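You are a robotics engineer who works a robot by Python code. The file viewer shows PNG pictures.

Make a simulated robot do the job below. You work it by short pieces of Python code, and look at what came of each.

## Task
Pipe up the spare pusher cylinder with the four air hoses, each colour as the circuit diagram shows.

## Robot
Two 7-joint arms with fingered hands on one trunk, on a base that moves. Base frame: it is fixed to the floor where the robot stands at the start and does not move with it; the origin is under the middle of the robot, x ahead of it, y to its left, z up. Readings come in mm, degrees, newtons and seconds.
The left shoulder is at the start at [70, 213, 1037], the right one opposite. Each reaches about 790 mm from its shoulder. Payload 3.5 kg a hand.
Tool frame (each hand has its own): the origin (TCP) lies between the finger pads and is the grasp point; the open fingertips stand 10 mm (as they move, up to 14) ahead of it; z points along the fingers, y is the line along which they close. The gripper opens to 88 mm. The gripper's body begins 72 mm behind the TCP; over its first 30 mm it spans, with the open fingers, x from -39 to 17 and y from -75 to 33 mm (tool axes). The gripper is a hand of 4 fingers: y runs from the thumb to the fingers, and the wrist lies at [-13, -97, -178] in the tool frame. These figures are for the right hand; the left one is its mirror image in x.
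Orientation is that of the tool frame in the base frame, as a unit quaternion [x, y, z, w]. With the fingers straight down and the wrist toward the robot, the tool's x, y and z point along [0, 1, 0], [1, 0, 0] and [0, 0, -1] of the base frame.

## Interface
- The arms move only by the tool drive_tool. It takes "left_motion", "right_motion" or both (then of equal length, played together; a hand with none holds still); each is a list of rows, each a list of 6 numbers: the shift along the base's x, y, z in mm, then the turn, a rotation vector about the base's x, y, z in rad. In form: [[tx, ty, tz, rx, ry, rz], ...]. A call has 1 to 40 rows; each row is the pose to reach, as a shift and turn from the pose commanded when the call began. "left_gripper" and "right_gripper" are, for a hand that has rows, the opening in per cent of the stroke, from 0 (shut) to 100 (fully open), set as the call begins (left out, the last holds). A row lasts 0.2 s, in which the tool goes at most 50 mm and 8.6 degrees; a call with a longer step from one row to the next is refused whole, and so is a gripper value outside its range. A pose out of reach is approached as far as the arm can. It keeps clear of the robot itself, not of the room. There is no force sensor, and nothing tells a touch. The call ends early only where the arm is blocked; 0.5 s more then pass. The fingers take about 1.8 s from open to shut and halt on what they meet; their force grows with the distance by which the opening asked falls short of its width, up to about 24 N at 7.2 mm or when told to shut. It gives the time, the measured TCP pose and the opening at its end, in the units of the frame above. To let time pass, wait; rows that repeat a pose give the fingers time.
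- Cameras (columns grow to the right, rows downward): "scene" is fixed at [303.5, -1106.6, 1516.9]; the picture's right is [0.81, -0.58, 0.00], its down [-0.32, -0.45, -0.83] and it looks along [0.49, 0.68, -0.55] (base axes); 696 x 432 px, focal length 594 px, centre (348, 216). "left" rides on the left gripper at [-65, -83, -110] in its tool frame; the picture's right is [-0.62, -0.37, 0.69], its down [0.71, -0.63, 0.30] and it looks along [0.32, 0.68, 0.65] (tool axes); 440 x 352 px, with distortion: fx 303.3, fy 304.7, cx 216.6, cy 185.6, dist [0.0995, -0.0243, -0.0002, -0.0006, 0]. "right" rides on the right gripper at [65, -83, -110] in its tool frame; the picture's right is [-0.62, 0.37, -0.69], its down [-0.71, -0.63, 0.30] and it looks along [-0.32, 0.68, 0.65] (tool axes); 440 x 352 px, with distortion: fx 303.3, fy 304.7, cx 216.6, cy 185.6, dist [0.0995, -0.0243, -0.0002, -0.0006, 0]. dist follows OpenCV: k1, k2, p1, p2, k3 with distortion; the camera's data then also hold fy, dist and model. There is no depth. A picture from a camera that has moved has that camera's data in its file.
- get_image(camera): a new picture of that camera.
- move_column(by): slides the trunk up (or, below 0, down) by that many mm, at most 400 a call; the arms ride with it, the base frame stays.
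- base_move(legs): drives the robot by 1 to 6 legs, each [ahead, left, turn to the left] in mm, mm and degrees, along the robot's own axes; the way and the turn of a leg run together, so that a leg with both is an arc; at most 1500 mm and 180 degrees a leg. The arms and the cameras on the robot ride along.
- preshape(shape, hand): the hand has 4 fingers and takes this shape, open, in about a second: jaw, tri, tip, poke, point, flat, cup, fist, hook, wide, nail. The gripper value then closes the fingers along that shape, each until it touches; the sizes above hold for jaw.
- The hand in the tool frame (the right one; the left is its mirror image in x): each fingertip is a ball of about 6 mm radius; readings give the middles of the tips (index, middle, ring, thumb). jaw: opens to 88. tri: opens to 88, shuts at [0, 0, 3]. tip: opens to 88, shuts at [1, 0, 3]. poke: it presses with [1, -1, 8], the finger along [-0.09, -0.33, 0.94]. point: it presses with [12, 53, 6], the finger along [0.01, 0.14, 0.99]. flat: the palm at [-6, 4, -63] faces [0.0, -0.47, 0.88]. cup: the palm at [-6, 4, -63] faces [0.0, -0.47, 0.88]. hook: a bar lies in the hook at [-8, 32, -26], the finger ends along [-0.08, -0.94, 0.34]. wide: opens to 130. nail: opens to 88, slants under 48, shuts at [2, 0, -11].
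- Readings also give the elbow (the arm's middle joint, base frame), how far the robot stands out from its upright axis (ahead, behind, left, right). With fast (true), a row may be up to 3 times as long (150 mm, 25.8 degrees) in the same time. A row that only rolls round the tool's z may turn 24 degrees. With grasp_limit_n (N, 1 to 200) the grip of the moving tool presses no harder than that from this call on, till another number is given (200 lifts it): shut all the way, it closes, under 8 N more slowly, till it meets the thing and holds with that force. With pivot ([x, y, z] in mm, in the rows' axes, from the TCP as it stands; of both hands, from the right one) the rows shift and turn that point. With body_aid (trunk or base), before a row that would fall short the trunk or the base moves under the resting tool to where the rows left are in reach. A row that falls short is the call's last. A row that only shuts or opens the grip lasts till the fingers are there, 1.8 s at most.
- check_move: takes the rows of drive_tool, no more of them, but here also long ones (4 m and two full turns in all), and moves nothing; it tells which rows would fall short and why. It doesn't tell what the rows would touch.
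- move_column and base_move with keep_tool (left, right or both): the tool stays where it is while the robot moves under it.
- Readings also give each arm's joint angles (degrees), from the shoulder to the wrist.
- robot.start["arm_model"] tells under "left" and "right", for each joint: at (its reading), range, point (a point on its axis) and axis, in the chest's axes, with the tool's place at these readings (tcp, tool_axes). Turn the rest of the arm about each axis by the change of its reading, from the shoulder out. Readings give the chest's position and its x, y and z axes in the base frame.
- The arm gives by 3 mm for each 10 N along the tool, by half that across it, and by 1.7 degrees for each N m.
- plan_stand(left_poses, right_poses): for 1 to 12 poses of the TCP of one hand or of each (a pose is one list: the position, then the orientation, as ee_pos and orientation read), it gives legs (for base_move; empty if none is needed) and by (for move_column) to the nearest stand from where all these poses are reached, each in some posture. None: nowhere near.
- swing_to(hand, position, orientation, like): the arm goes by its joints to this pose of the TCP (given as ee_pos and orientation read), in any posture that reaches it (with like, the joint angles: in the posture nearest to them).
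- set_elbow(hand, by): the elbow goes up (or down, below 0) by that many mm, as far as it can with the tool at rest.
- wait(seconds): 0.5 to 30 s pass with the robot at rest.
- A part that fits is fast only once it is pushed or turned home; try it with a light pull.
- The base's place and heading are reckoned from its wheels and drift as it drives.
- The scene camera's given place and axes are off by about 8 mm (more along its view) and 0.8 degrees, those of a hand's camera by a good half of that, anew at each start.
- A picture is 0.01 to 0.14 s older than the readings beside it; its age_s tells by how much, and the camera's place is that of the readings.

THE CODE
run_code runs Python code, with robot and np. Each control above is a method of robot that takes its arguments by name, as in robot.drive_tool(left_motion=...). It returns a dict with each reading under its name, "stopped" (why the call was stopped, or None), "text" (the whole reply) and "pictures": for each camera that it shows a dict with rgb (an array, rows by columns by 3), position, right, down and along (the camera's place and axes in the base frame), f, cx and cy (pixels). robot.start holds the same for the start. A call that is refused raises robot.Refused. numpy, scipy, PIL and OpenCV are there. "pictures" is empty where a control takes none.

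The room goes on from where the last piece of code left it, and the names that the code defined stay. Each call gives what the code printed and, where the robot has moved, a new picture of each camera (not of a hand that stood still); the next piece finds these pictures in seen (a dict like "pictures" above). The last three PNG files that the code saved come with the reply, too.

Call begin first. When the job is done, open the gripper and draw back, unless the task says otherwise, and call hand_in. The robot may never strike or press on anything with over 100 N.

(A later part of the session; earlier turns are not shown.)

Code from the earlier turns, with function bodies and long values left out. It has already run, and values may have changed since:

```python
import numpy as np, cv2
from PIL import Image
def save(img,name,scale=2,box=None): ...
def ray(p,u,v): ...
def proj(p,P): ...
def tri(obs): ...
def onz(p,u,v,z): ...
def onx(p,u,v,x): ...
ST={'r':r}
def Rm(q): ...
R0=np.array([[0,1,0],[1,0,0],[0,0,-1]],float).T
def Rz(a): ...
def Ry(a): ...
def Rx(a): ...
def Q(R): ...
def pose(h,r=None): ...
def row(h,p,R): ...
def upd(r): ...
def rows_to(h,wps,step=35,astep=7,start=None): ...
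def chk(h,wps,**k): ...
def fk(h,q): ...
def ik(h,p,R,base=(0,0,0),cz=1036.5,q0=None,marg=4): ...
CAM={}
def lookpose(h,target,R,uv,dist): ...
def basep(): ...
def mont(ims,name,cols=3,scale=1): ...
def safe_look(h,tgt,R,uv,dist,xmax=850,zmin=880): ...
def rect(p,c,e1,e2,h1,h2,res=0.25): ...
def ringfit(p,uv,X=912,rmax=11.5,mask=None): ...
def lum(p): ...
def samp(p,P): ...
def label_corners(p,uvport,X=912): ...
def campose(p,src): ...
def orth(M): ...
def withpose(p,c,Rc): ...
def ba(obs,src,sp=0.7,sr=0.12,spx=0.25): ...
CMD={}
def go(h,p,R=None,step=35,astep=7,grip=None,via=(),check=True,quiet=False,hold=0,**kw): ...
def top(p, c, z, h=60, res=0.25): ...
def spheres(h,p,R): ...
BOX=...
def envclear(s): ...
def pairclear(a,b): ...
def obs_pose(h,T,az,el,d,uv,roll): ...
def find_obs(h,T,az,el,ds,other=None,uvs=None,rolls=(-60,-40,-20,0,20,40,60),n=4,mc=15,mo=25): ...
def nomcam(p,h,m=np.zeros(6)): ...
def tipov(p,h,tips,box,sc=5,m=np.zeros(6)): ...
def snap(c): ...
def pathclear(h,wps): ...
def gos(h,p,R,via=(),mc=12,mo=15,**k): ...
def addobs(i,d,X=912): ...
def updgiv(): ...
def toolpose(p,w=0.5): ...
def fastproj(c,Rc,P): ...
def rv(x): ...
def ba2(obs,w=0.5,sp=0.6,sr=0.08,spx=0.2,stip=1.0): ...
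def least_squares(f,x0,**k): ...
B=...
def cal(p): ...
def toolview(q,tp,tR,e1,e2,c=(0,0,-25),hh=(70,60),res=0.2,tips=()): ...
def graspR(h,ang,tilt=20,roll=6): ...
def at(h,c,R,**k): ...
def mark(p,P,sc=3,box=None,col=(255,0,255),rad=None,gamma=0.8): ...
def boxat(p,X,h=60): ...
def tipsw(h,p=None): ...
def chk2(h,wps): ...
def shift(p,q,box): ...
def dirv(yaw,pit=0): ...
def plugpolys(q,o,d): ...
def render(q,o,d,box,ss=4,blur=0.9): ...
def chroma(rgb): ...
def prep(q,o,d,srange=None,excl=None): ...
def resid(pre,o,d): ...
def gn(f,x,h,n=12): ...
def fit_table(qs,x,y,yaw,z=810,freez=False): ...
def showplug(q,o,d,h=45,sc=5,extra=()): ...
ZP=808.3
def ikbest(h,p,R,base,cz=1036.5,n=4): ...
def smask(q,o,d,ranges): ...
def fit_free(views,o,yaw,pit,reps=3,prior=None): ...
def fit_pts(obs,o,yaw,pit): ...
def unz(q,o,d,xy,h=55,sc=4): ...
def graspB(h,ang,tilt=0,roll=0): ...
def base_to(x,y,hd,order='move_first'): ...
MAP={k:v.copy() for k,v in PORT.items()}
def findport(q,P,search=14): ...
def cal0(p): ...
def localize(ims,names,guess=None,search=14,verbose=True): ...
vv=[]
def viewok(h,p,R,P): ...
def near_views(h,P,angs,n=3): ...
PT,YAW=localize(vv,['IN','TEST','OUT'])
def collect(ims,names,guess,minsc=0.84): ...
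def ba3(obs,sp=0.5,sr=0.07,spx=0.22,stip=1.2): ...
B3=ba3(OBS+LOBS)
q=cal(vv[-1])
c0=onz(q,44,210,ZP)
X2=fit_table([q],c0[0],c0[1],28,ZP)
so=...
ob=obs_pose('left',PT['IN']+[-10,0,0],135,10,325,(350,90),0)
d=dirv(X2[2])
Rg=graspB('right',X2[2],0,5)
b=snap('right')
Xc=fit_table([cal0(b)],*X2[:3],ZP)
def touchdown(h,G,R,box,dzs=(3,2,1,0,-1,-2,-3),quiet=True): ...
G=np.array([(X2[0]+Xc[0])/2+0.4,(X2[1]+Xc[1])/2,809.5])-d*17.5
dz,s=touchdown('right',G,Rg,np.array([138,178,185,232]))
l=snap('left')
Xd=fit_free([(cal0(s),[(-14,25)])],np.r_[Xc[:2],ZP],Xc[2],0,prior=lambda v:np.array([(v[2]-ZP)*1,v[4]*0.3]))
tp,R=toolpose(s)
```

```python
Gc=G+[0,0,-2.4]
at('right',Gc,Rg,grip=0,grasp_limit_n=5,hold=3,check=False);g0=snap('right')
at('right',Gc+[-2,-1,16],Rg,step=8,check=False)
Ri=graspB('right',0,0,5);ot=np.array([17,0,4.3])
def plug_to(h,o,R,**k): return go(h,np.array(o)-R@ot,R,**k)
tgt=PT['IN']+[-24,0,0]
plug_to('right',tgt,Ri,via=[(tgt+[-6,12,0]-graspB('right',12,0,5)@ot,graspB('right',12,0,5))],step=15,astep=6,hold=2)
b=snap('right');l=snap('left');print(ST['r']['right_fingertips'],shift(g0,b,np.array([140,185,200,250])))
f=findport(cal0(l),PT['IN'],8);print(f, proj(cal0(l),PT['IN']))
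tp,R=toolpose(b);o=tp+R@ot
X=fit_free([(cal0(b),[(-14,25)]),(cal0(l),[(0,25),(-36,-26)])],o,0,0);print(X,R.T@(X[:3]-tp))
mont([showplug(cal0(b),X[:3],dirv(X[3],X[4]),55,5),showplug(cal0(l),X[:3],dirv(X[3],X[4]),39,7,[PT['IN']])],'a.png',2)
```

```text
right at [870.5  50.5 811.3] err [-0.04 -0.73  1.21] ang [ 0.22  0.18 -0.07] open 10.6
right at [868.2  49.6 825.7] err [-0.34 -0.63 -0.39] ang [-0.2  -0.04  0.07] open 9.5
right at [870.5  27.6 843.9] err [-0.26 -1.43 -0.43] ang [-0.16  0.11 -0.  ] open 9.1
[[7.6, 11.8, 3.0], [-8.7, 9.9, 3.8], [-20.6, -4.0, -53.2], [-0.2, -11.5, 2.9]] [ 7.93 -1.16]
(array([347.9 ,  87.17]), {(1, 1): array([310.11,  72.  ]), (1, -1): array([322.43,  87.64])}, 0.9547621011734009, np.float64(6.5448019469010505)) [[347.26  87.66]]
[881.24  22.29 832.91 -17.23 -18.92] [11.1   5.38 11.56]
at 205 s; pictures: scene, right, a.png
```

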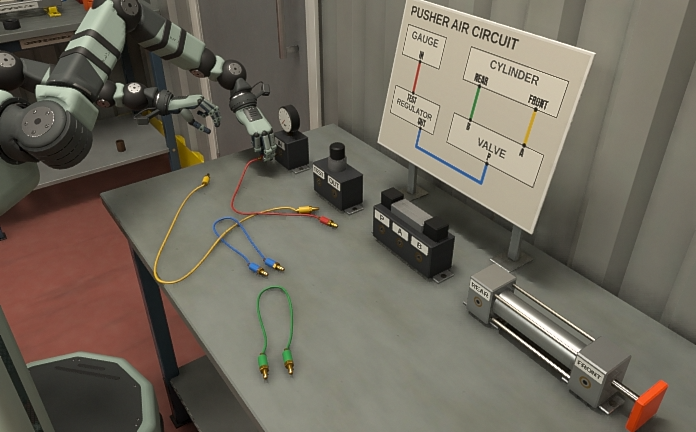

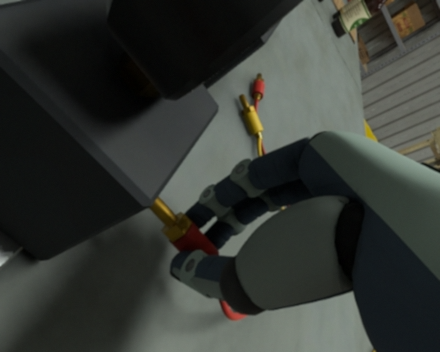

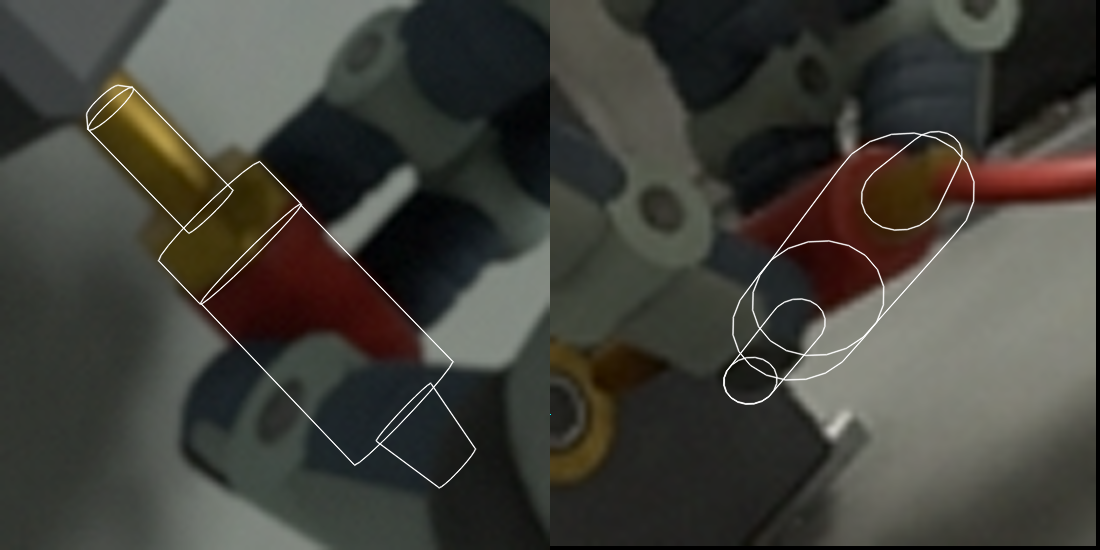

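```python
def polymask(pts,shape=(352,440)):
    m=np.zeros(shape,np.uint8);cv2.fillPoly(m,[np.array(pts,np.int32)],1);return m>0
THUMB={'right':polymask([(160,275),(168,252),(180,245),(198,244),(212,250),(232,250),(260,200),(440,200),(440,352),(160,352)])}
def fit_hand(h,b,extra=(),x0=(17,0,4.3,0,0),sig=(3,0.8,2.5,2.5,5),rng=(-16,25),k=0.06,ex0=None):
    tp,R=toolpose(b);sg=1 if h=='right' else -1;x0=np.array(x0,float);x0[0]=abs(x0[0])*sg;X=x0.copy()
    def W(v): return tp+R@v[:3],R@np.array([sg*np.cos(np.radians(v[3]))*np.cos(np.radians(v[4])),np.sin(np.radians(v[3])),np.sin(np.radians(v[4]))])
    views=[(cal0(b),[rng],THUMB[h] if ex0 is None else THUMB[h]|ex0)]+list(extra)
    for rep in range(3):
        o,d=W(X);pres=[]
        for v in views:
            ex=smask(v[0],o,d,v[1])
            if len(v)>2: ex|=v[2]
            pres.append(prep(v[0],o,d,excl=ex))
        def f(v):
            o,d=W(v);return np.concatenate([resid(p,o,d) for p in pres]+[(v-x0)/np.array(sig)*k]*9)
        X=gn(f,X,[.3,.3,.3,1,1],8)
    return X,W(X)
Xg,(og,dg)=fit_hand('right',g0);Xb,(o,d)=fit_hand('right',b,rng=(-16,13));print(Xg,Xb,o,d,o+16*d-PT['IN'])
mont([showplug(cal0(g0),og,dg,55,5),showplug(cal0(b),o,d,55,5),mark(cal0(l),[],8,[335,50,405,120],gamma=0.6),showplug(cal0(l),o,d,39,7,[PT['IN']])],'a.png',2)
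```

```text
[16.57  0.48  3.67  5.63  4.05] [14.48  2.44  7.53  4.81  5.41] [884.63  25.57 836.66] [ 0.99 -0.09 -0.09] [-11.26  -4.55  -4.8 ]
at 205 s; pictures: a.png
```

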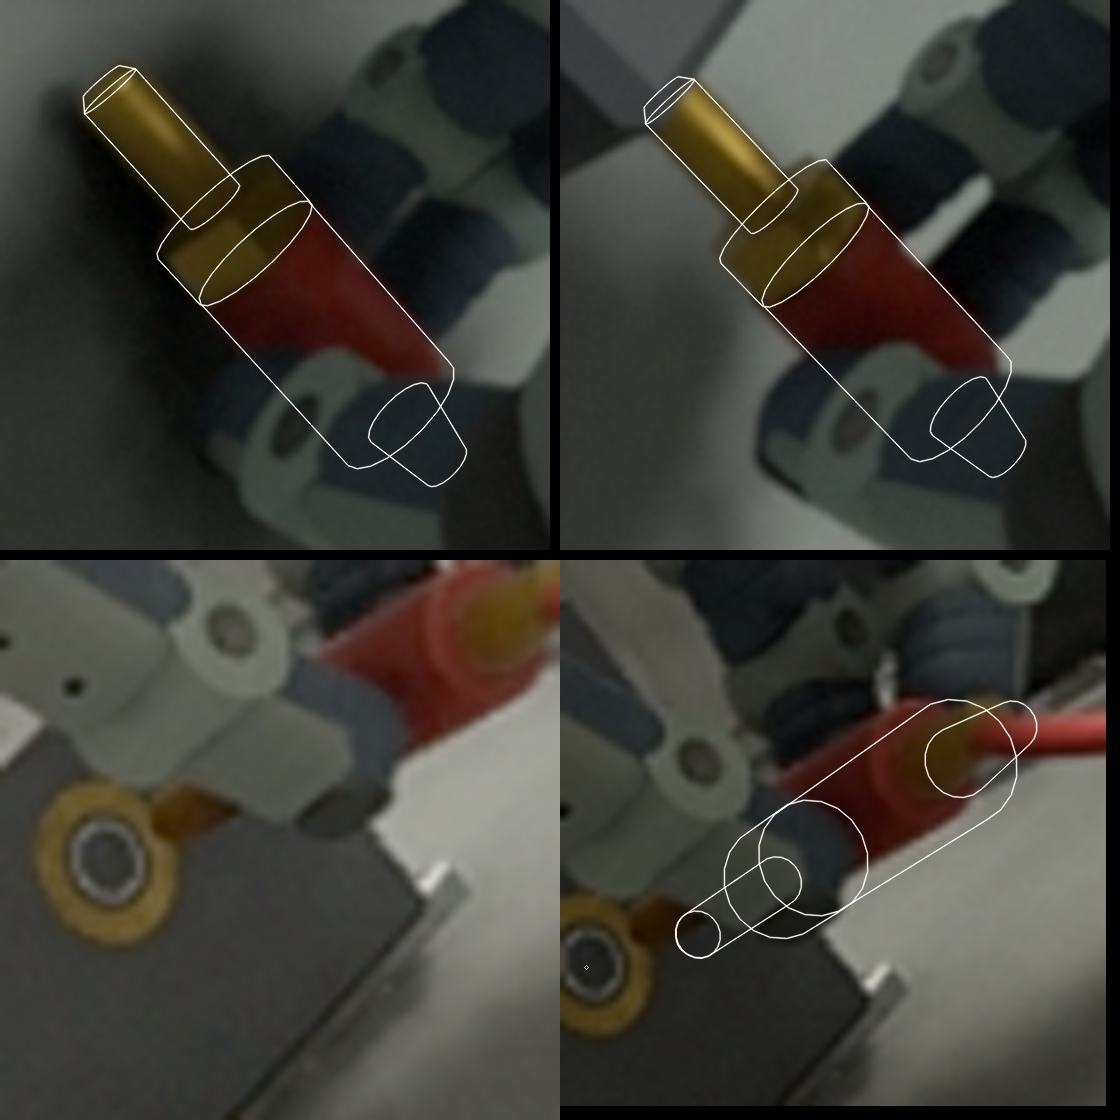

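```python
def anchored(l,P,uv):
    q=cal0(l);o_,d1=ray(q,*uv);v=P-o_;off=v-d1*(v@d1);Rc=np.array([q['right'],q['down'],q['along']]).T
    return withpose(q,q['position']+off,Rc),off
ql,off=anchored(l,PT['IN'],f[0]);print(off)
qb=cal0(b)
obs=[(qb,s_,proj(qb,o+d*s_)[0]) for s_ in (14,0,-10)]+[(ql,15,np.array([356.6,82.4])),(ql,-28,np.array([395.2,57.8]))]
X,rs=fit_pts(obs,o,0,0);print(X,rs);o2,d2=X[:3],dirv(X[3],X[4]);print('tip-port',o2+16*d2-PT['IN'],'in tool',R.T@(o2-tp),R.T@d2)
mont([showplug(qb,o2,d2,55,5),showplug(ql,o2,d2,39,7,[PT['IN']])],'a.png',2)
```

```text
[0.45 0.46 0.  ]
[886.37  29.   840.67  -3.16  -2.7 ] [-0.56 -0.49  0.06  0.12  0.35  0.39 -0.03 -0.24  0.19 -0.04]
tip-port [-9.43 -0.54 -0.13] in tool [16.21 -0.62  3.23] [1.   0.05 0.05]
at 205 s; pictures: a.png
```

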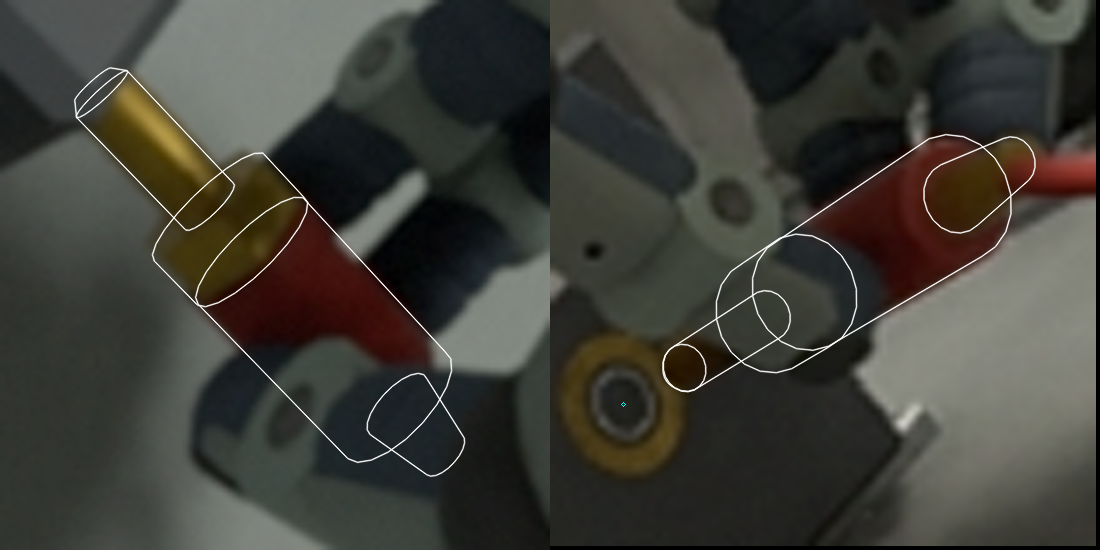

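```python
def rel(h,dp=(0,0,0),dR=np.eye(3),piv=None,**k):
    p,R=CMD[h];pm=pose(h)[0]
    if piv is not None: p=p+(dR-np.eye(3))@(pm-np.array(piv))
    return go(h,p+np.array(dp),dR@R,check=False,**k)
tip=o2+16*d2
rel('right',[6,0.5,0.1],Rz(2.5)@Ry(-2.3),piv=tip,step=4,hold=1);L=[snap('left')];Rr=[snap('right')]
for dx in (4,3,3):
    rel('right',[dx,0,0],step=2,hold=1);L.append(snap('left'));Rr.append(snap('right'));print(ST['r']['right_fingertips'])
mont([mark(x,[],4.5,[330,40,410,120],gamma=0.6) for x in L]+[mark(x,[],3,[130,175,250,295],gamma=0.7) for x in Rr],'a.png',4)
```

```text
right at [875.8  27.1 843.2] err [-0.87 -1.04  0.05] ang [-0.1   0.45 -0.13] open 9.1
right at [879.4  25.3 843. ] err [-1.27 -2.84 -0.15] ang [-0.1   0.33 -0.24] open 9.1
[[7.6, 11.8, 3.0], [-8.7, 9.9, 3.8], [-20.6, -4.0, -53.2], [-0.2, -11.5, 2.9]]
right at [883.5  27.4 843.9] err [-0.17 -0.74  0.75] ang [-0.1   0.45 -0.24] open 9.3
[[7.6, 11.8, 3.0], [-8.7, 9.9, 3.8], [-20.6, -4.0, -53.2], [-0.2, -11.5, 2.9]]
right at [885.9  27.3 843.4] err [-0.77 -0.84  0.25] ang [-0.1   0.45 -0.24] open 9.2
[[7.3, 11.1, 3.2], [-8.7, 9.9, 3.8], [-20.6, -4.0, -53.2], [-0.8, -11.7, 3.4]]
at 208 s; pictures: scene, right, a.png
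```

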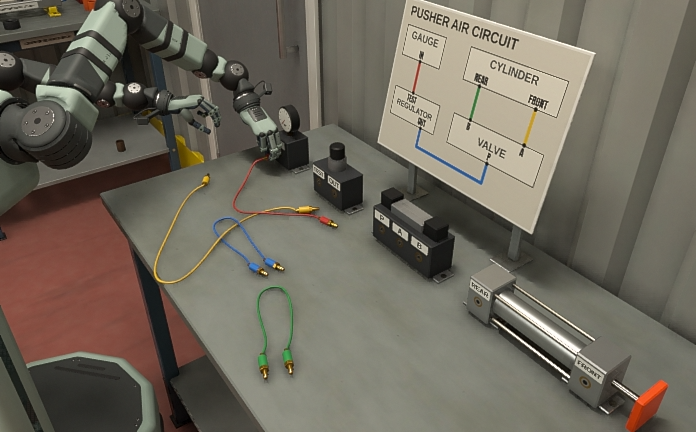

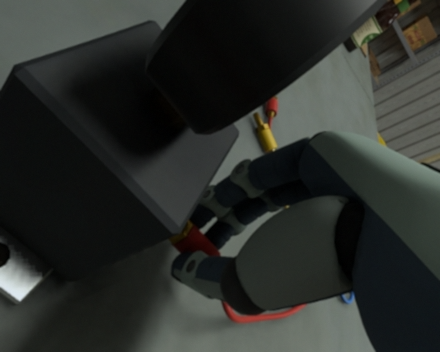

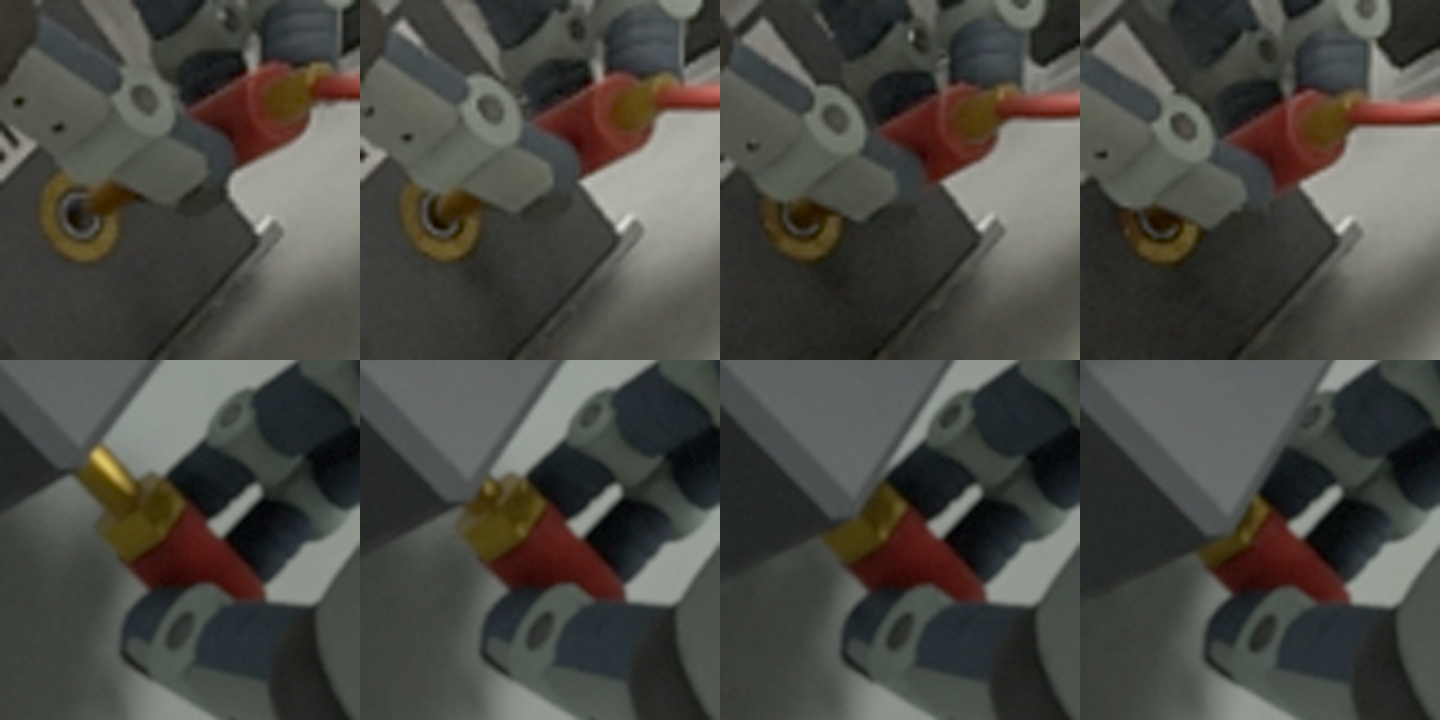

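```python
rel('right',[0,0,0],grip=0,grasp_limit_n=15,hold=1);L=[];Rr=[]
for dx in (4,3,3,2):
    rel('right',[dx,0,0],step=2,hold=1);L.append(snap('left'));Rr.append(snap('right'));print(ST['r']['right_fingertips'],ST['r']['right_opening'])
def tail(q,P,rng=(-37,-24),g0=0,ex=None):
    X=np.array([g0,0,0.]);d=dirv(YAW,0)
    for rep in range(3):
        o=P+d*X[0]+[0,0,X[1]];e=smask(q,o,d,[rng]);pre=prep(q,o,d,excl=e if ex is None else e|ex)
        X[:2]=gn(lambda v:resid(pre,P+d*v[0]+[0,0,v[1]],d),X[:2],[.3,.3],6)
    return X[:2]
ims=[]
for x in L:
    q=withpose(x,ql['position'],np.array([ql['right'],ql['down'],ql['along']]).T);ims.append(showplug(q,PT['IN'],dirv(0),36,5))
mont(ims+[mark(x,[],3,[130,175,250,295],gamma=0.7) for x in Rr],'a.png',4)
```

```text
right at [886.1  27.3 843.3] err [-0.57 -0.84  0.15] ang [-0.1   0.45 -0.24] open 8.6
right at [890.4  25.9 843.4] err [-0.27 -2.24  0.25] ang [-0.22  0.56 -0.25] open 8.5
[[7.7, 10.6, 2.9], [-7.0, 10.0, 2.9], [-20.5, -3.4, -55.6], [-0.8, -11.7, 3.4]] 8.5
right at [891.5  26.1 844.2] err [-2.17 -2.04  1.05] ang [-0.22  0.67 -0.37] open 8.5
[[7.7, 10.6, 2.9], [-7.0, 10.0, 2.9], [-20.5, -3.4, -55.6], [-0.8, -11.7, 3.4]] 8.5
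right at [891.3  25.9 843.9] err [-5.37 -2.24  0.75] ang [-0.1   0.46 -0.01] open 8.5
[[7.7, 10.6, 2.9], [-7.0, 10.0, 2.9], [-20.5, -3.4, -55.6], [-0.8, -11.7, 3.4]] 8.5
right at [894.5  27.  844.4] err [-4.17 -1.14  1.25] ang [-0.22  0.57 -0.02] open 8.5
[[7.7, 10.6, 2.9], [-7.0, 10.0, 2.9], [-20.5, -3.4, -55.6], [-0.8, -11.7, 3.4]] 8.5
at 211 s; pictures: scene, right, a.png
```

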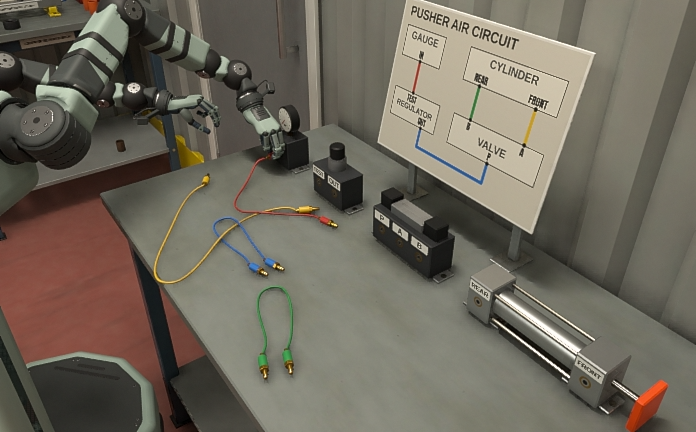

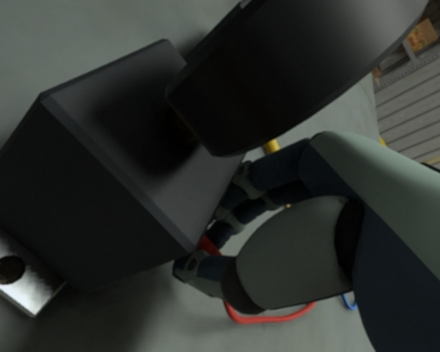

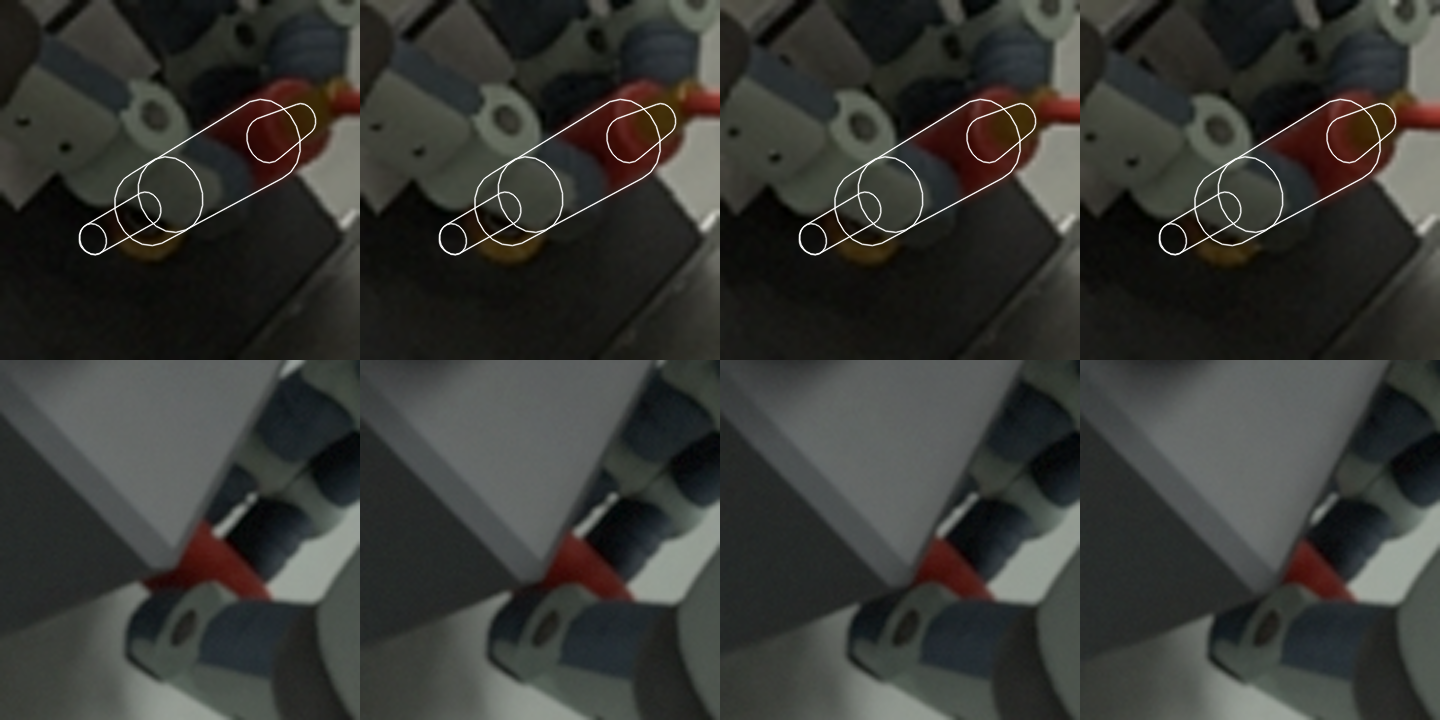

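```python
def qL(x): return withpose(x,ql['position'],np.array([ql['right'],ql['down'],ql['along']]).T)
for x in L: print(tail(qL(x),PT['IN'],g0=-3))
rel('right',[0,0,0],grip=0,grasp_limit_n=22,hold=0)
L2=[];R2=[]
for dx in (1.5,1.5):
    rel('right',[dx,0,0],step=2,hold=2);L2.append(snap('left'));R2.append(snap('right'));print(ST['r']['right_fingertips'],ST['r']['right_opening'],tail(qL(L2[-1]),PT['IN'],g0=-2))
mont([showplug(qL(x),PT['IN'],dirv(0),36,7) for x in L2]+[mark(x,[],4.2,[130,175,250,295],gamma=0.7) for x in R2],'a.png',2)
```

```text
[-6.59  0.48]
[-5.25  0.77]
[-4.13  0.14]
[-3.14 -0.2 ]
right at [895.5  28.5 843.7] err [-3.17  0.36  0.55] ang [-0.1   0.34 -0.01] open 8.0
right at [894.7  27.7 843.1] err [-5.47 -0.44 -0.05] ang [-0.1   0.46 -0.01] open 7.8
[[6.1, 10.3, 2.9], [-8.9, 9.2, 2.9], [-20.5, -3.4, -55.6], [-1.4, -10.9, 3.1]] 7.8 [-2.82 -0.39]
right at [898.2  26.3 842.7] err [-3.47 -1.84 -0.45] ang [-0.1   0.46 -0.01] open 7.8
[[4.7, 10.3, 3.2], [-8.9, 9.2, 2.9], [-20.5, -3.4, -55.6], [-1.4, -10.9, 3.1]] 7.8 [ 0.63 -0.26]
at 213 s; pictures: scene, right, a.png
```

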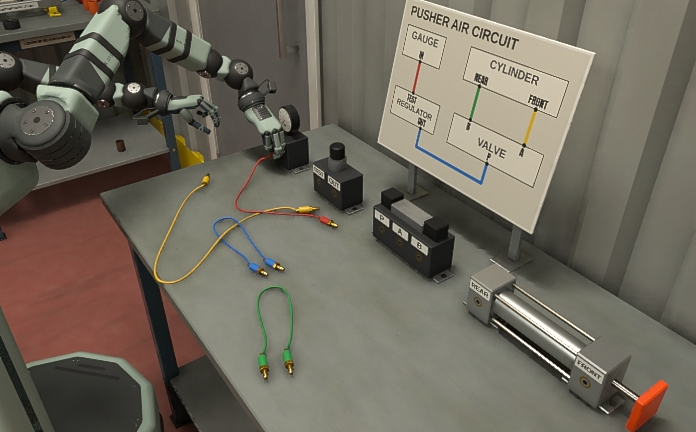

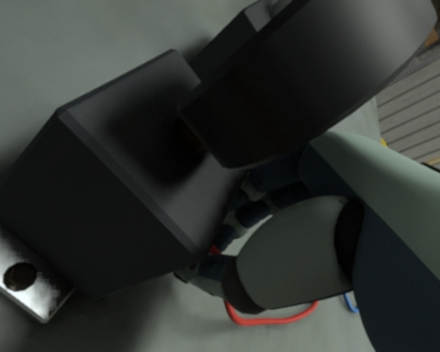

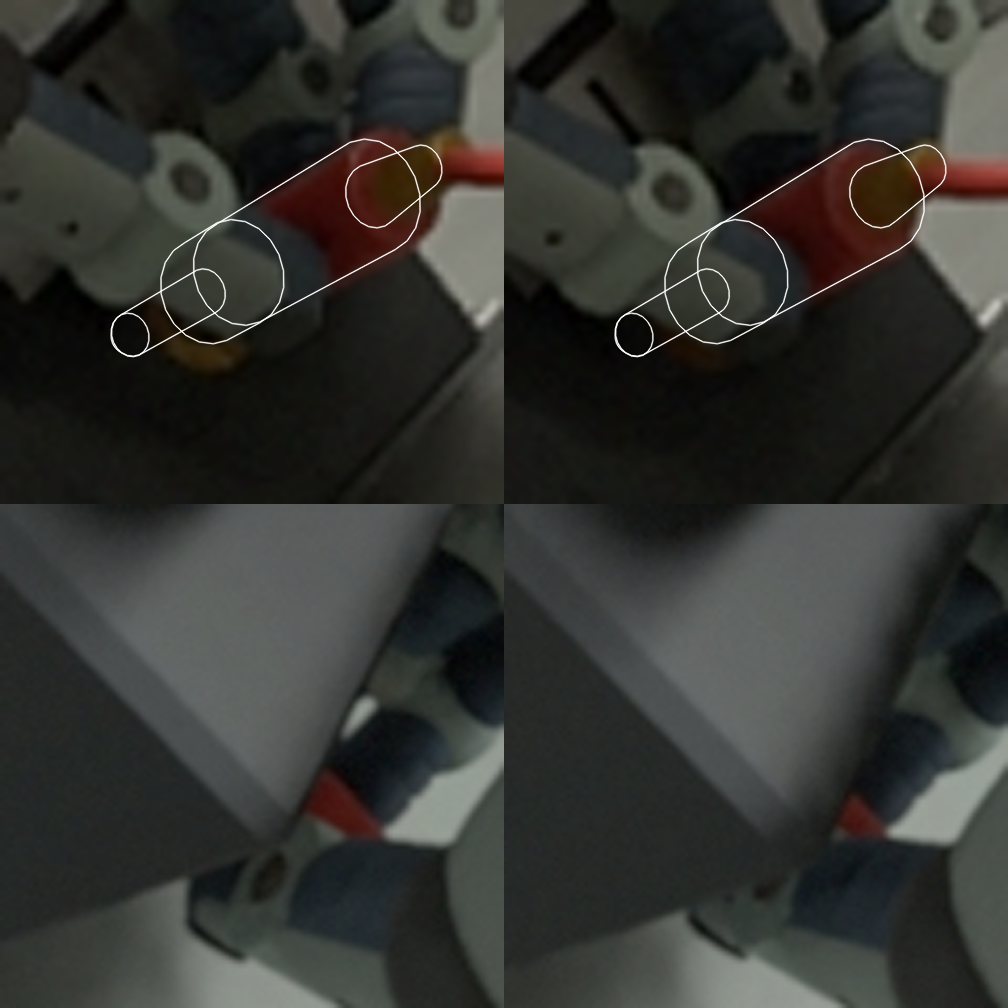

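```python
rel('right',[-3.5,0,0],step=2,hold=1,grip=0,grasp_limit_n=6);x=snap('left');print('relaxed',tail(qL(x),PT['IN'],g0=0))
rel('right',[-2.5,0,0],step=1.3,hold=2);x1=snap('left');print('pulled',tail(qL(x1),PT['IN'],g0=0),ST['r']['right_fingertips'])
rel('right',[1,0,0],grip=28,hold=5)
rel('right',[-6,0,22],step=8);rel('right',[-40,0,25],step=20,hold=1);x2=snap('left');print('free',tail(qL(x2),PT['IN'],g0=0))
mont([showplug(qL(y),PT['IN'],dirv(0),36,7) for y in (x1,x2)],'a.png',2)
```

```text
right at [896.5  27.4 843.4] err [-1.67 -0.74  0.25] ang [-0.1   0.12  0.12] open 8.9
relaxed [ 0.39 -0.27]
right at [895.3  26.5 843.6] err [-0.37 -1.64  0.45] ang [-0.1   0.12  0.12] open 8.3
pulled [ 0.02 -0.07] [[7.7, 11.3, 3.8], [-8.0, 10.4, 3.4], [-20.7, -2.9, -55.4], [1.0, -12.8, 3.5]]
right at [896.6  26.8 844.2] err [-0.07 -1.34  1.05] ang [-0.1   0.    0.12] open 25.8
right at [890.7  27.3 866. ] err [ 0.03 -0.84  0.85] ang [0.02 0.01 0.12] open 23.7
right at [850.5  25.8 891.9] err [-0.17 -2.34  1.75] ang [0.02 0.01 0.12] open 23.7
free [ 0.89 -0.24]
at 219 s; pictures: scene, right, a.png
```

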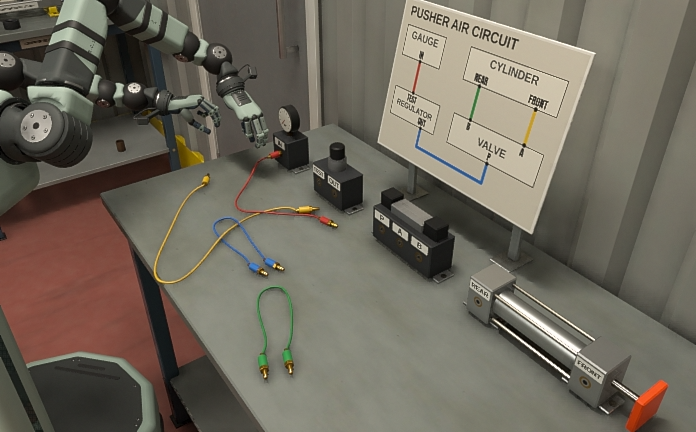

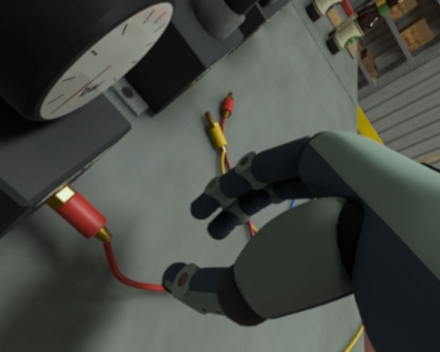

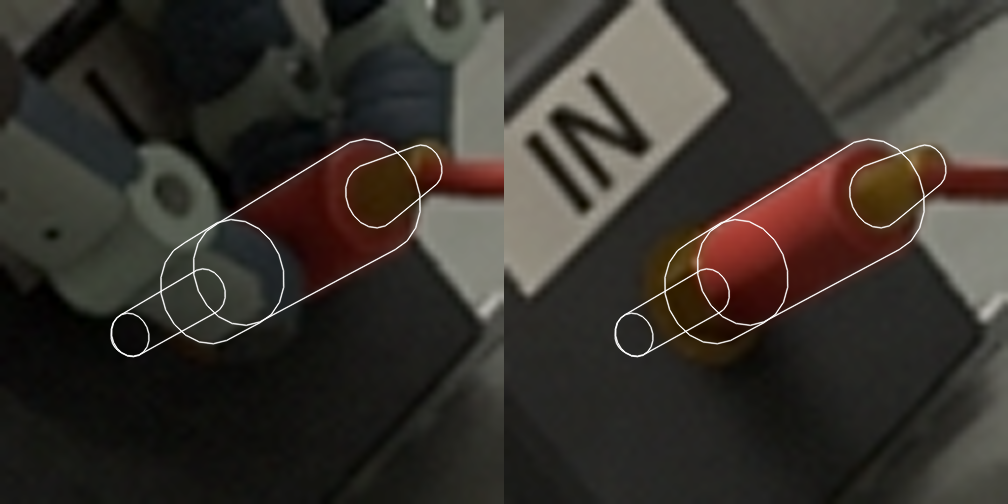

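```python
def relpose(x,y,z,yaw):
    b=basep();return np.r_[b[0],b[1],0]+Rz(b[2])@[x,y,z],Rz(b[2]+yaw)@R0
def park(h,z=1000):
    p,R=relpose(470,300 if h=='left' else -300,z+ST['r']['chest position'][2]-1037,0);pc,Rc=CMD[h]
    up=np.r_[min(pc[0],850),pc[1],max(pc[2],930)]
    return gos(h,p,R,via=[(up,Rc)] if pc[2]<925 else [],step=45,astep=8,mc=5)
park('right');park('left')
r=base_to(238,-235,-35,order='turn_first');print(r['left_joint angles'],r['right_joint angles'])
```

```text
right at [ 781.6  201.8 1002.5] err [0.09 0.12 2.4 ] ang [ 0.15  0.06 -0.19] open 23.7
left at [374. 641. 999.] err [ 0.92 -0.2  -0.8 ] ang [ 0.16 -0.2   0.07] open 16.6
right cmd-vs-read [1.63 0.94 1.  ] [-0.16  0.05 -0.15]
left cmd-vs-read [ 0.75  0.25 -1.3 ] [-0.05 -0.16  0.26]
base [252.2, -238.3, -33.8] [517.0, 265.0, 529.0, 348.0]
[159.9, 57.7, 46.3, 116.2, 69.2, -8.4, -36.3] [169.4, -8.3, -31.7, 119.5, -29.4, -17.1, -7.8]
at 234 s; pictures: scene, right, left
```

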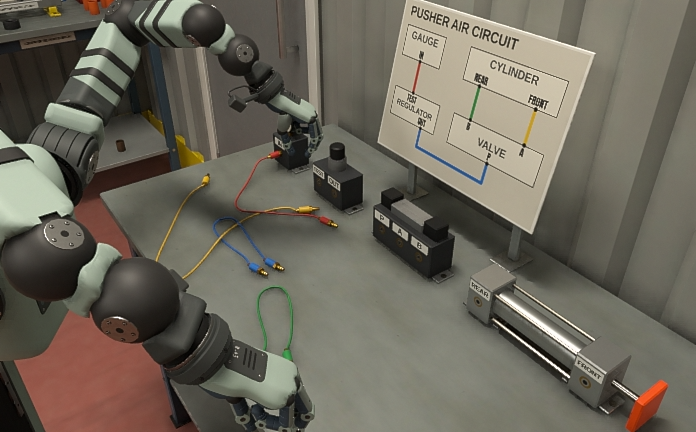

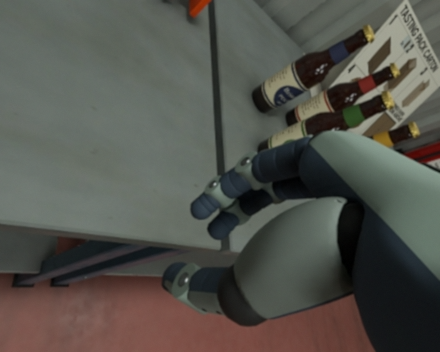

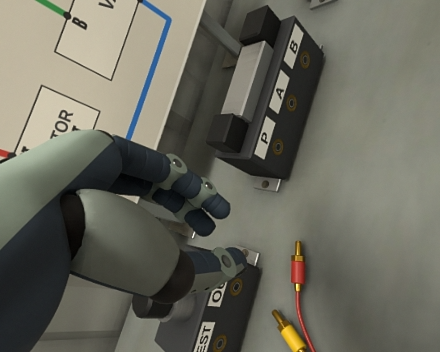

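```python
print(ST['r']['left_ee_pos'])
vv=[snap('left')]
nv=near_views('left',MAP['TEST'],(-55,-25,-5))
for p,R in nv:
    try: gos('left',p,R,hold=3);vv.append(snap('left'))
    except RuntimeError: pass
PT,YAW=localize(vv,['TEST','OUT','P','A','B'],search=20)
mont([v['rgb'] for v in vv],'a.png',2,1.3)
```

```text
[808.3, -245.4, 998.6]
-55 0 [ 792.36 -110.9   879.94] 0.67 [159.  42.  16. 132.  75.   4.  41.]
-25 12 [ 792.36 -110.9   879.94] 0.55 [154.  33.  16. 131.  75.  -4.  78.]
-5 24 [ 792.36 -140.9   879.94] 0.49 [146.  21.  21. 128.  75. -12. 109.]
left at [ 793.9 -110.8  880.6] err [1.54 0.1  0.66] ang [ 0.    0.   -0.03] open 16.6
left at [ 793.8 -111.2  880.2] err [ 1.44 -0.3   0.26] ang [ 0.14 -0.14  0.16] open 16.6
left at [ 793.  -142.   879.8] err [ 0.64 -1.1  -0.14] ang [ 0.14 -0.16 -0.12] open 16.6
121 OUT [235.93 286.51] 2 0.94 4.1
121 P [277.69 146.56] 2 0.91 3.9
121 A [291.15 102.68] 2 0.9 3.9
121 B [304.69  59.4 ] 2 0.88 3.7
122 TEST [286.28  67.3 ] 2 0.95 4.1
123 TEST [384.45  90.89] 1 0.94 4.0
124 TEST [392.92 135.74] 1 0.94 4.8
shift [ 7.36  9.87 -0.28] yaw 0.65 cost 4.9 n 19
[[ 0.04 -0.19 -0.2 ]
 [-0.24  0.34 -0.01]
 [-0.22 -0.45 -0.3 ]
 [ 0.44  0.27  0.58]]
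{'A': array([ 920.06, -411.1 ,  840.2 ]), 'B': array([ 920.63, -466.02,  840.2 ]), 'OUT': array([ 917.93, -190.93,  839.71]), 'P': array([ 919.55, -356.12,  840.02]), 'TEST': array([ 917.7 , -131.15,  839.53])}
at 240 s; pictures: scene, left, a.png
```

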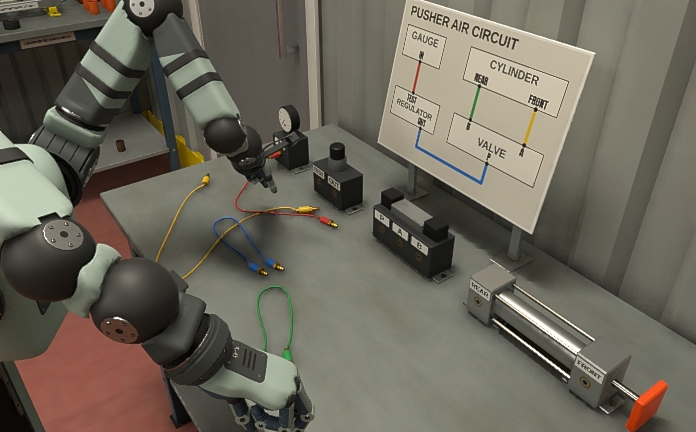

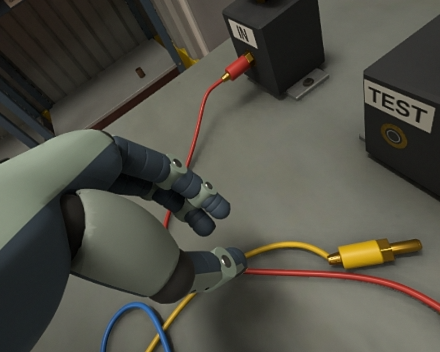

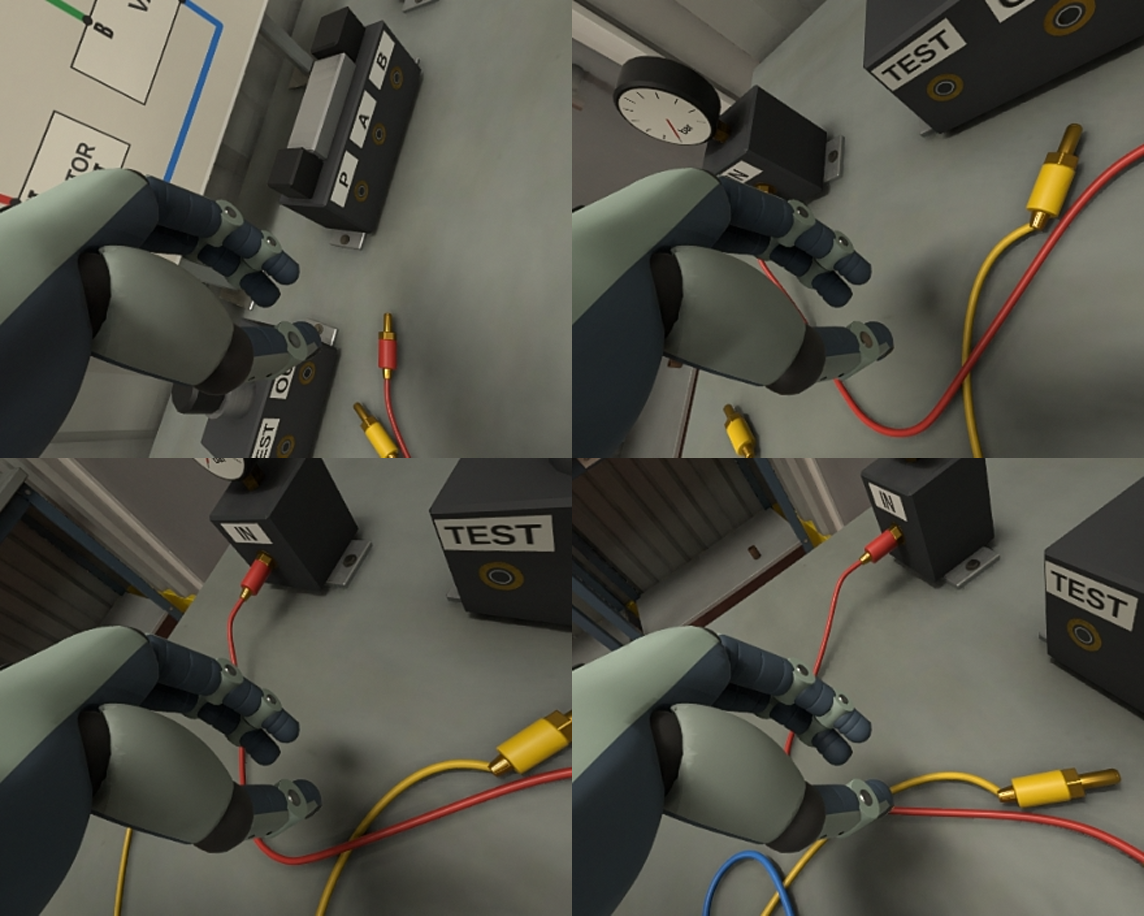

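```python
BOX0=[(np.array(a,float),np.array(b,float)) for a,b in BOX]+[(np.array([500,-2200,700.]),np.array([1200,-1000,801.])),(np.array([780,-1600,800.]),np.array([1200,-1080,1100.]))]
def setbox(n):
    global BOX
    o=PT[n]-MAP[n];o[2]=0;BOX=[(a+o,b+o) for a,b in BOX0]
for i in [v['id'] for v in vv]: B['d'].pop(i,None)
PT,YAW=localize(vv,['TEST','OUT','P','A','B'],guess=PT,search=6);setbox('TEST')
q=cal(vv[0]);c0=onz(q,298,254,ZP);X1=fit_table([q],c0[0],c0[1],-70,ZP);print('r1',X1)
qs=[cal(vv[1]),cal(vv[3])];c0=onz(qs[1],393,249,ZP);XY=fit_table(qs,c0[0],c0[1],-35,ZP,freez=True);print('y2',XY)
mont([showplug(q,np.r_[X1[:2],ZP],dirv(X1[2]),45,5),showplug(qs[1],np.r_[XY[:2],XY[3]],dirv(XY[2]),56,4)],'a.png',2)
so=np.r_[spheres('left',PT['TEST']+[-30,0,3],graspB('left',0)),spheres('left',np.r_[X1[:2],812]-dirv(X1[2])*15,graspB('left',X1[2]))]
for az,el in((-115,10),(-125,10),(-135,10)):
    print(az,el);o=find_obs('right',PT['TEST']+[-10,0,0],az,el,(290,320,350,400,450,500),so,n=1,rolls=(-60,-30,0,30,60))
```

```text
121 OUT [235.93 286.51] 2 0.95 4.1
121 P [277.69 146.56] 4 0.93 4.0
121 A [291.15 102.67] 4 0.93 4.0
121 B [304.69  59.4 ] 4 0.93 3.9
122 TEST [286.27  67.3 ] 2 0.98 4.3
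123 TEST [384.46  90.88] 2 0.98 4.3
124 TEST [392.92 135.72] 1 0.98 5.1
shift [ 7.55  9.87 -0.5 ] yaw 0.67 cost 5.2 n 26
[[ 0.07 -0.09 -0.16]
 [-0.26  0.33 -0.08]
 [-0.25 -0.52 -0.2 ]
 [ 0.46  0.24  0.54]]
{'A': array([ 920.28, -411.16,  839.96]), 'B': array([ 920.86, -466.11,  839.94]), 'OUT': array([ 918.08, -190.81,  839.52]), 'P': array([ 919.76, -356.14,  839.78]), 'TEST': array([ 917.85, -131.09,  839.31])}
r1 [ 874.45 -244.25  -72.91  808.3 ]
y2 [ 870.73 -174.3   -26.21  808.03]
-115 10
(400, (200, 80), -30, 37, 26, array([ 862.38, -403.97,  876.18])) [ 93. -15.  41.  24. -31. -48. -87.]
-125 10
(400, (140, 90), 0, 41, 27, array([ 809.42, -391.48,  857.38])) [103. -10.  21.  53. -50. -16. -43.]
-135 10
(400, (110, 140), 30, 34, 28, array([ 758.41, -355.99,  851.88])) [107.  -7.  22.  80. -53.   8. -32.]
at 240 s; pictures: a.png
```

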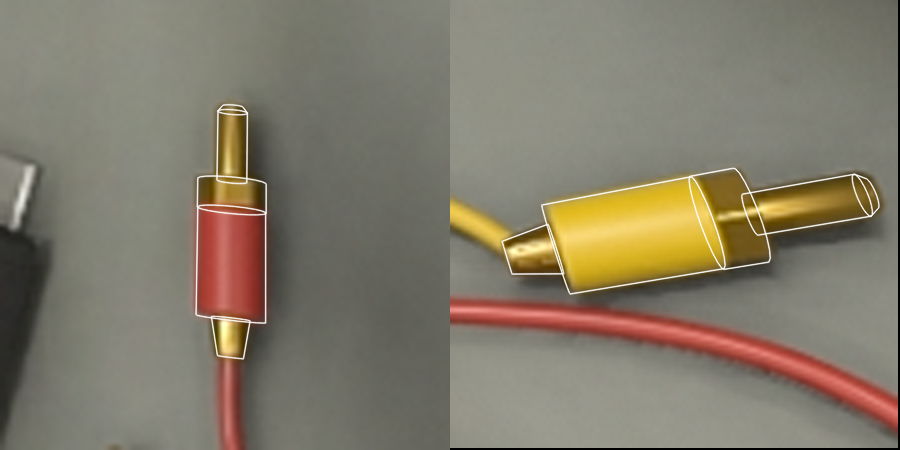

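```python
def approach(h,X,via=(),opening=27,back=17.5,hover=30):
    d=dirv(X[2]);G=np.array([X[0],X[1],809.5])-d*back;Rg=graspB(h,X[2],0,5)
    at(h,G+[0,0,hover],Rg,via=via,grip=opening,grasp_limit_n=5,hold=3)
    b=snap(h);Xc=fit_table([cal0(b)],*X[:3],ZP);print('refit',Xc[:3],Xc[:3]-X[:3])
    return Xc,b
def descend(h,X,back=17.5,dzs=(3,2,1,0,-1,-2,-3,-4)):
    d=dirv(X[2]);G=np.array([X[0],X[1],809.5])-d*back;Rg=graspB(h,X[2],0,5);o=np.r_[X[:2],ZP]
    at(h,G+[0,0,dzs[0]+2],Rg,hold=1,step=8,quiet=True);seq=[];S_=[];Z=[]
    for dz in dzs:
        at(h,G+[0,0,dz],Rg,hold=2,step=4,quiet=True,check=False);s=snap(h)
        if not seq:
            q=cal0(s);uv=proj(q,np.array([o-4*d,o+16*d]));box=np.r_[uv.min(0)-10,uv.max(0)+10].astype(int);g=(proj(q,o+6*d+[0,0,1])-proj(q,o+6*d))[0]
        seq.append(s);S_.append(shift(seq[0],s,box)@g/(g@g));Z.append(ST['r'][h+'_ee_pos'][2]-CMD[h][0][2])
        if len(S_)>3 and S_[-1]-S_[-3]<0.55: break
    S_=np.array(S_);dz_=np.array(dzs[:len(S_)]);pl=S_[-1];fr=S_<pl-0.8
    knee=np.mean(dz_[fr]-(pl-S_[fr])) if fr.any() else dz_[0]
    print('moved',S_,'zerr',np.array(Z),'knee',round(knee,2))
    Gc=G+[0,0,knee-0.2];at(h,Gc,Rg,hold=1,check=False,quiet=True)
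    return Gc,Rg,snap(h)
Xc,b=approach('left',X1,via=[(np.array([830,-200,885.]),graspB('left',-50))])
Xm=(np.array(X1[:3])+Xc[:3])/2
Image.fromarray(showplug(cal0(b),np.r_[Xc[:2],ZP],dirv(Xc[2]),55,5)).save('a.png')
```

```text
left at [ 867.4 -227.9  842.4] err [-1.66 -0.3  -0.09] ang [-0.02 -0.    0.08] open 22.3
refit [ 874.79 -245.39  -73.21] [ 0.34 -1.14 -0.31]
at 243 s; pictures: scene, left, a.png
```

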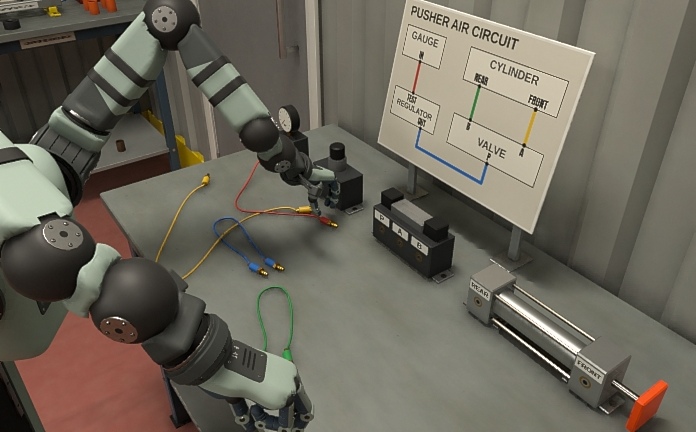

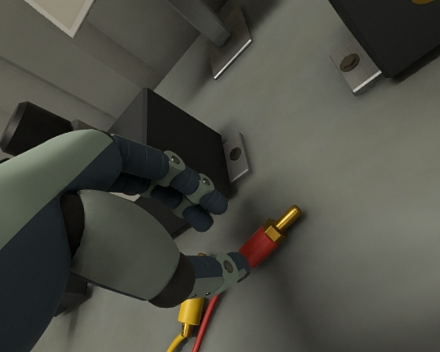

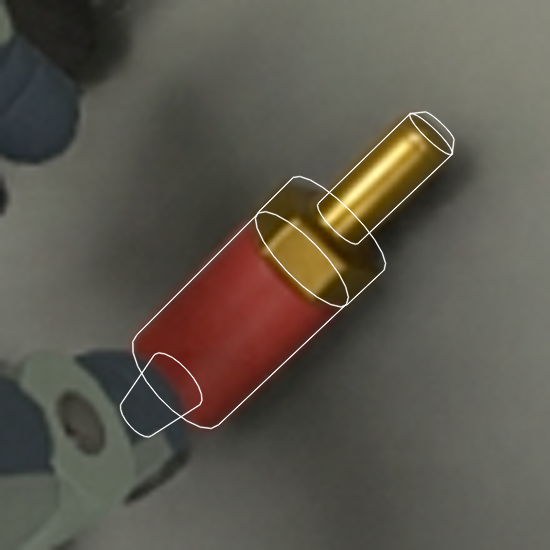

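```python
so=spheres('left',PT['TEST']+[-30,0,3],graspB('left',0,0,5))
for az,el in((-118,10),(-125,8)):
    print(az,el);o=find_obs('right',PT['TEST']+[-10,0,0],az,el,(260,290,320,350,400),so,n=2,rolls=(-60,-30,-15,0,15,30,60))
Gc,Rg,s=descend('left',Xm)
Image.fromarray(mark(s,[],5,[180,150,320,290])).save('a.png');print(ST['r']['left_fingertips'])
```

```text
-118 10
(320, (80, 200), -60, 64, 28, array([ 827.15, -278.21,  927.53])) [  92.  -16.   53.   38.  -42.  -46. -122.]
(350, (200, 80), -60, 32, 41, array([ 870.04, -349.53,  905.31])) [ 110.  -16.   33.   58.  -31.  -10. -110.]
-125 8
(290, (140, 90), -30, 25, 29, array([ 879.05, -301.32,  870.53])) [ 92. -16.  58.  44. -14. -21. -99.]
(320, (140, 90), -30, 38, 43, array([ 862.01, -325.65,  874.7 ])) [101. -16.  36.  50. -34. -12. -79.]
moved [0.   2.   2.69 2.7  3.39 2.63] zerr [-1.49 -2.09 -1.69 -0.99  0.41  1.31] knee 0.37
[[-7.4, 18.3, 4.7], [7.5, 17.7, 2.8], [21.3, -6.4, -45.8], [-0.7, -20.1, 3.0]]
at 250 s; pictures: scene, left, a.png
```

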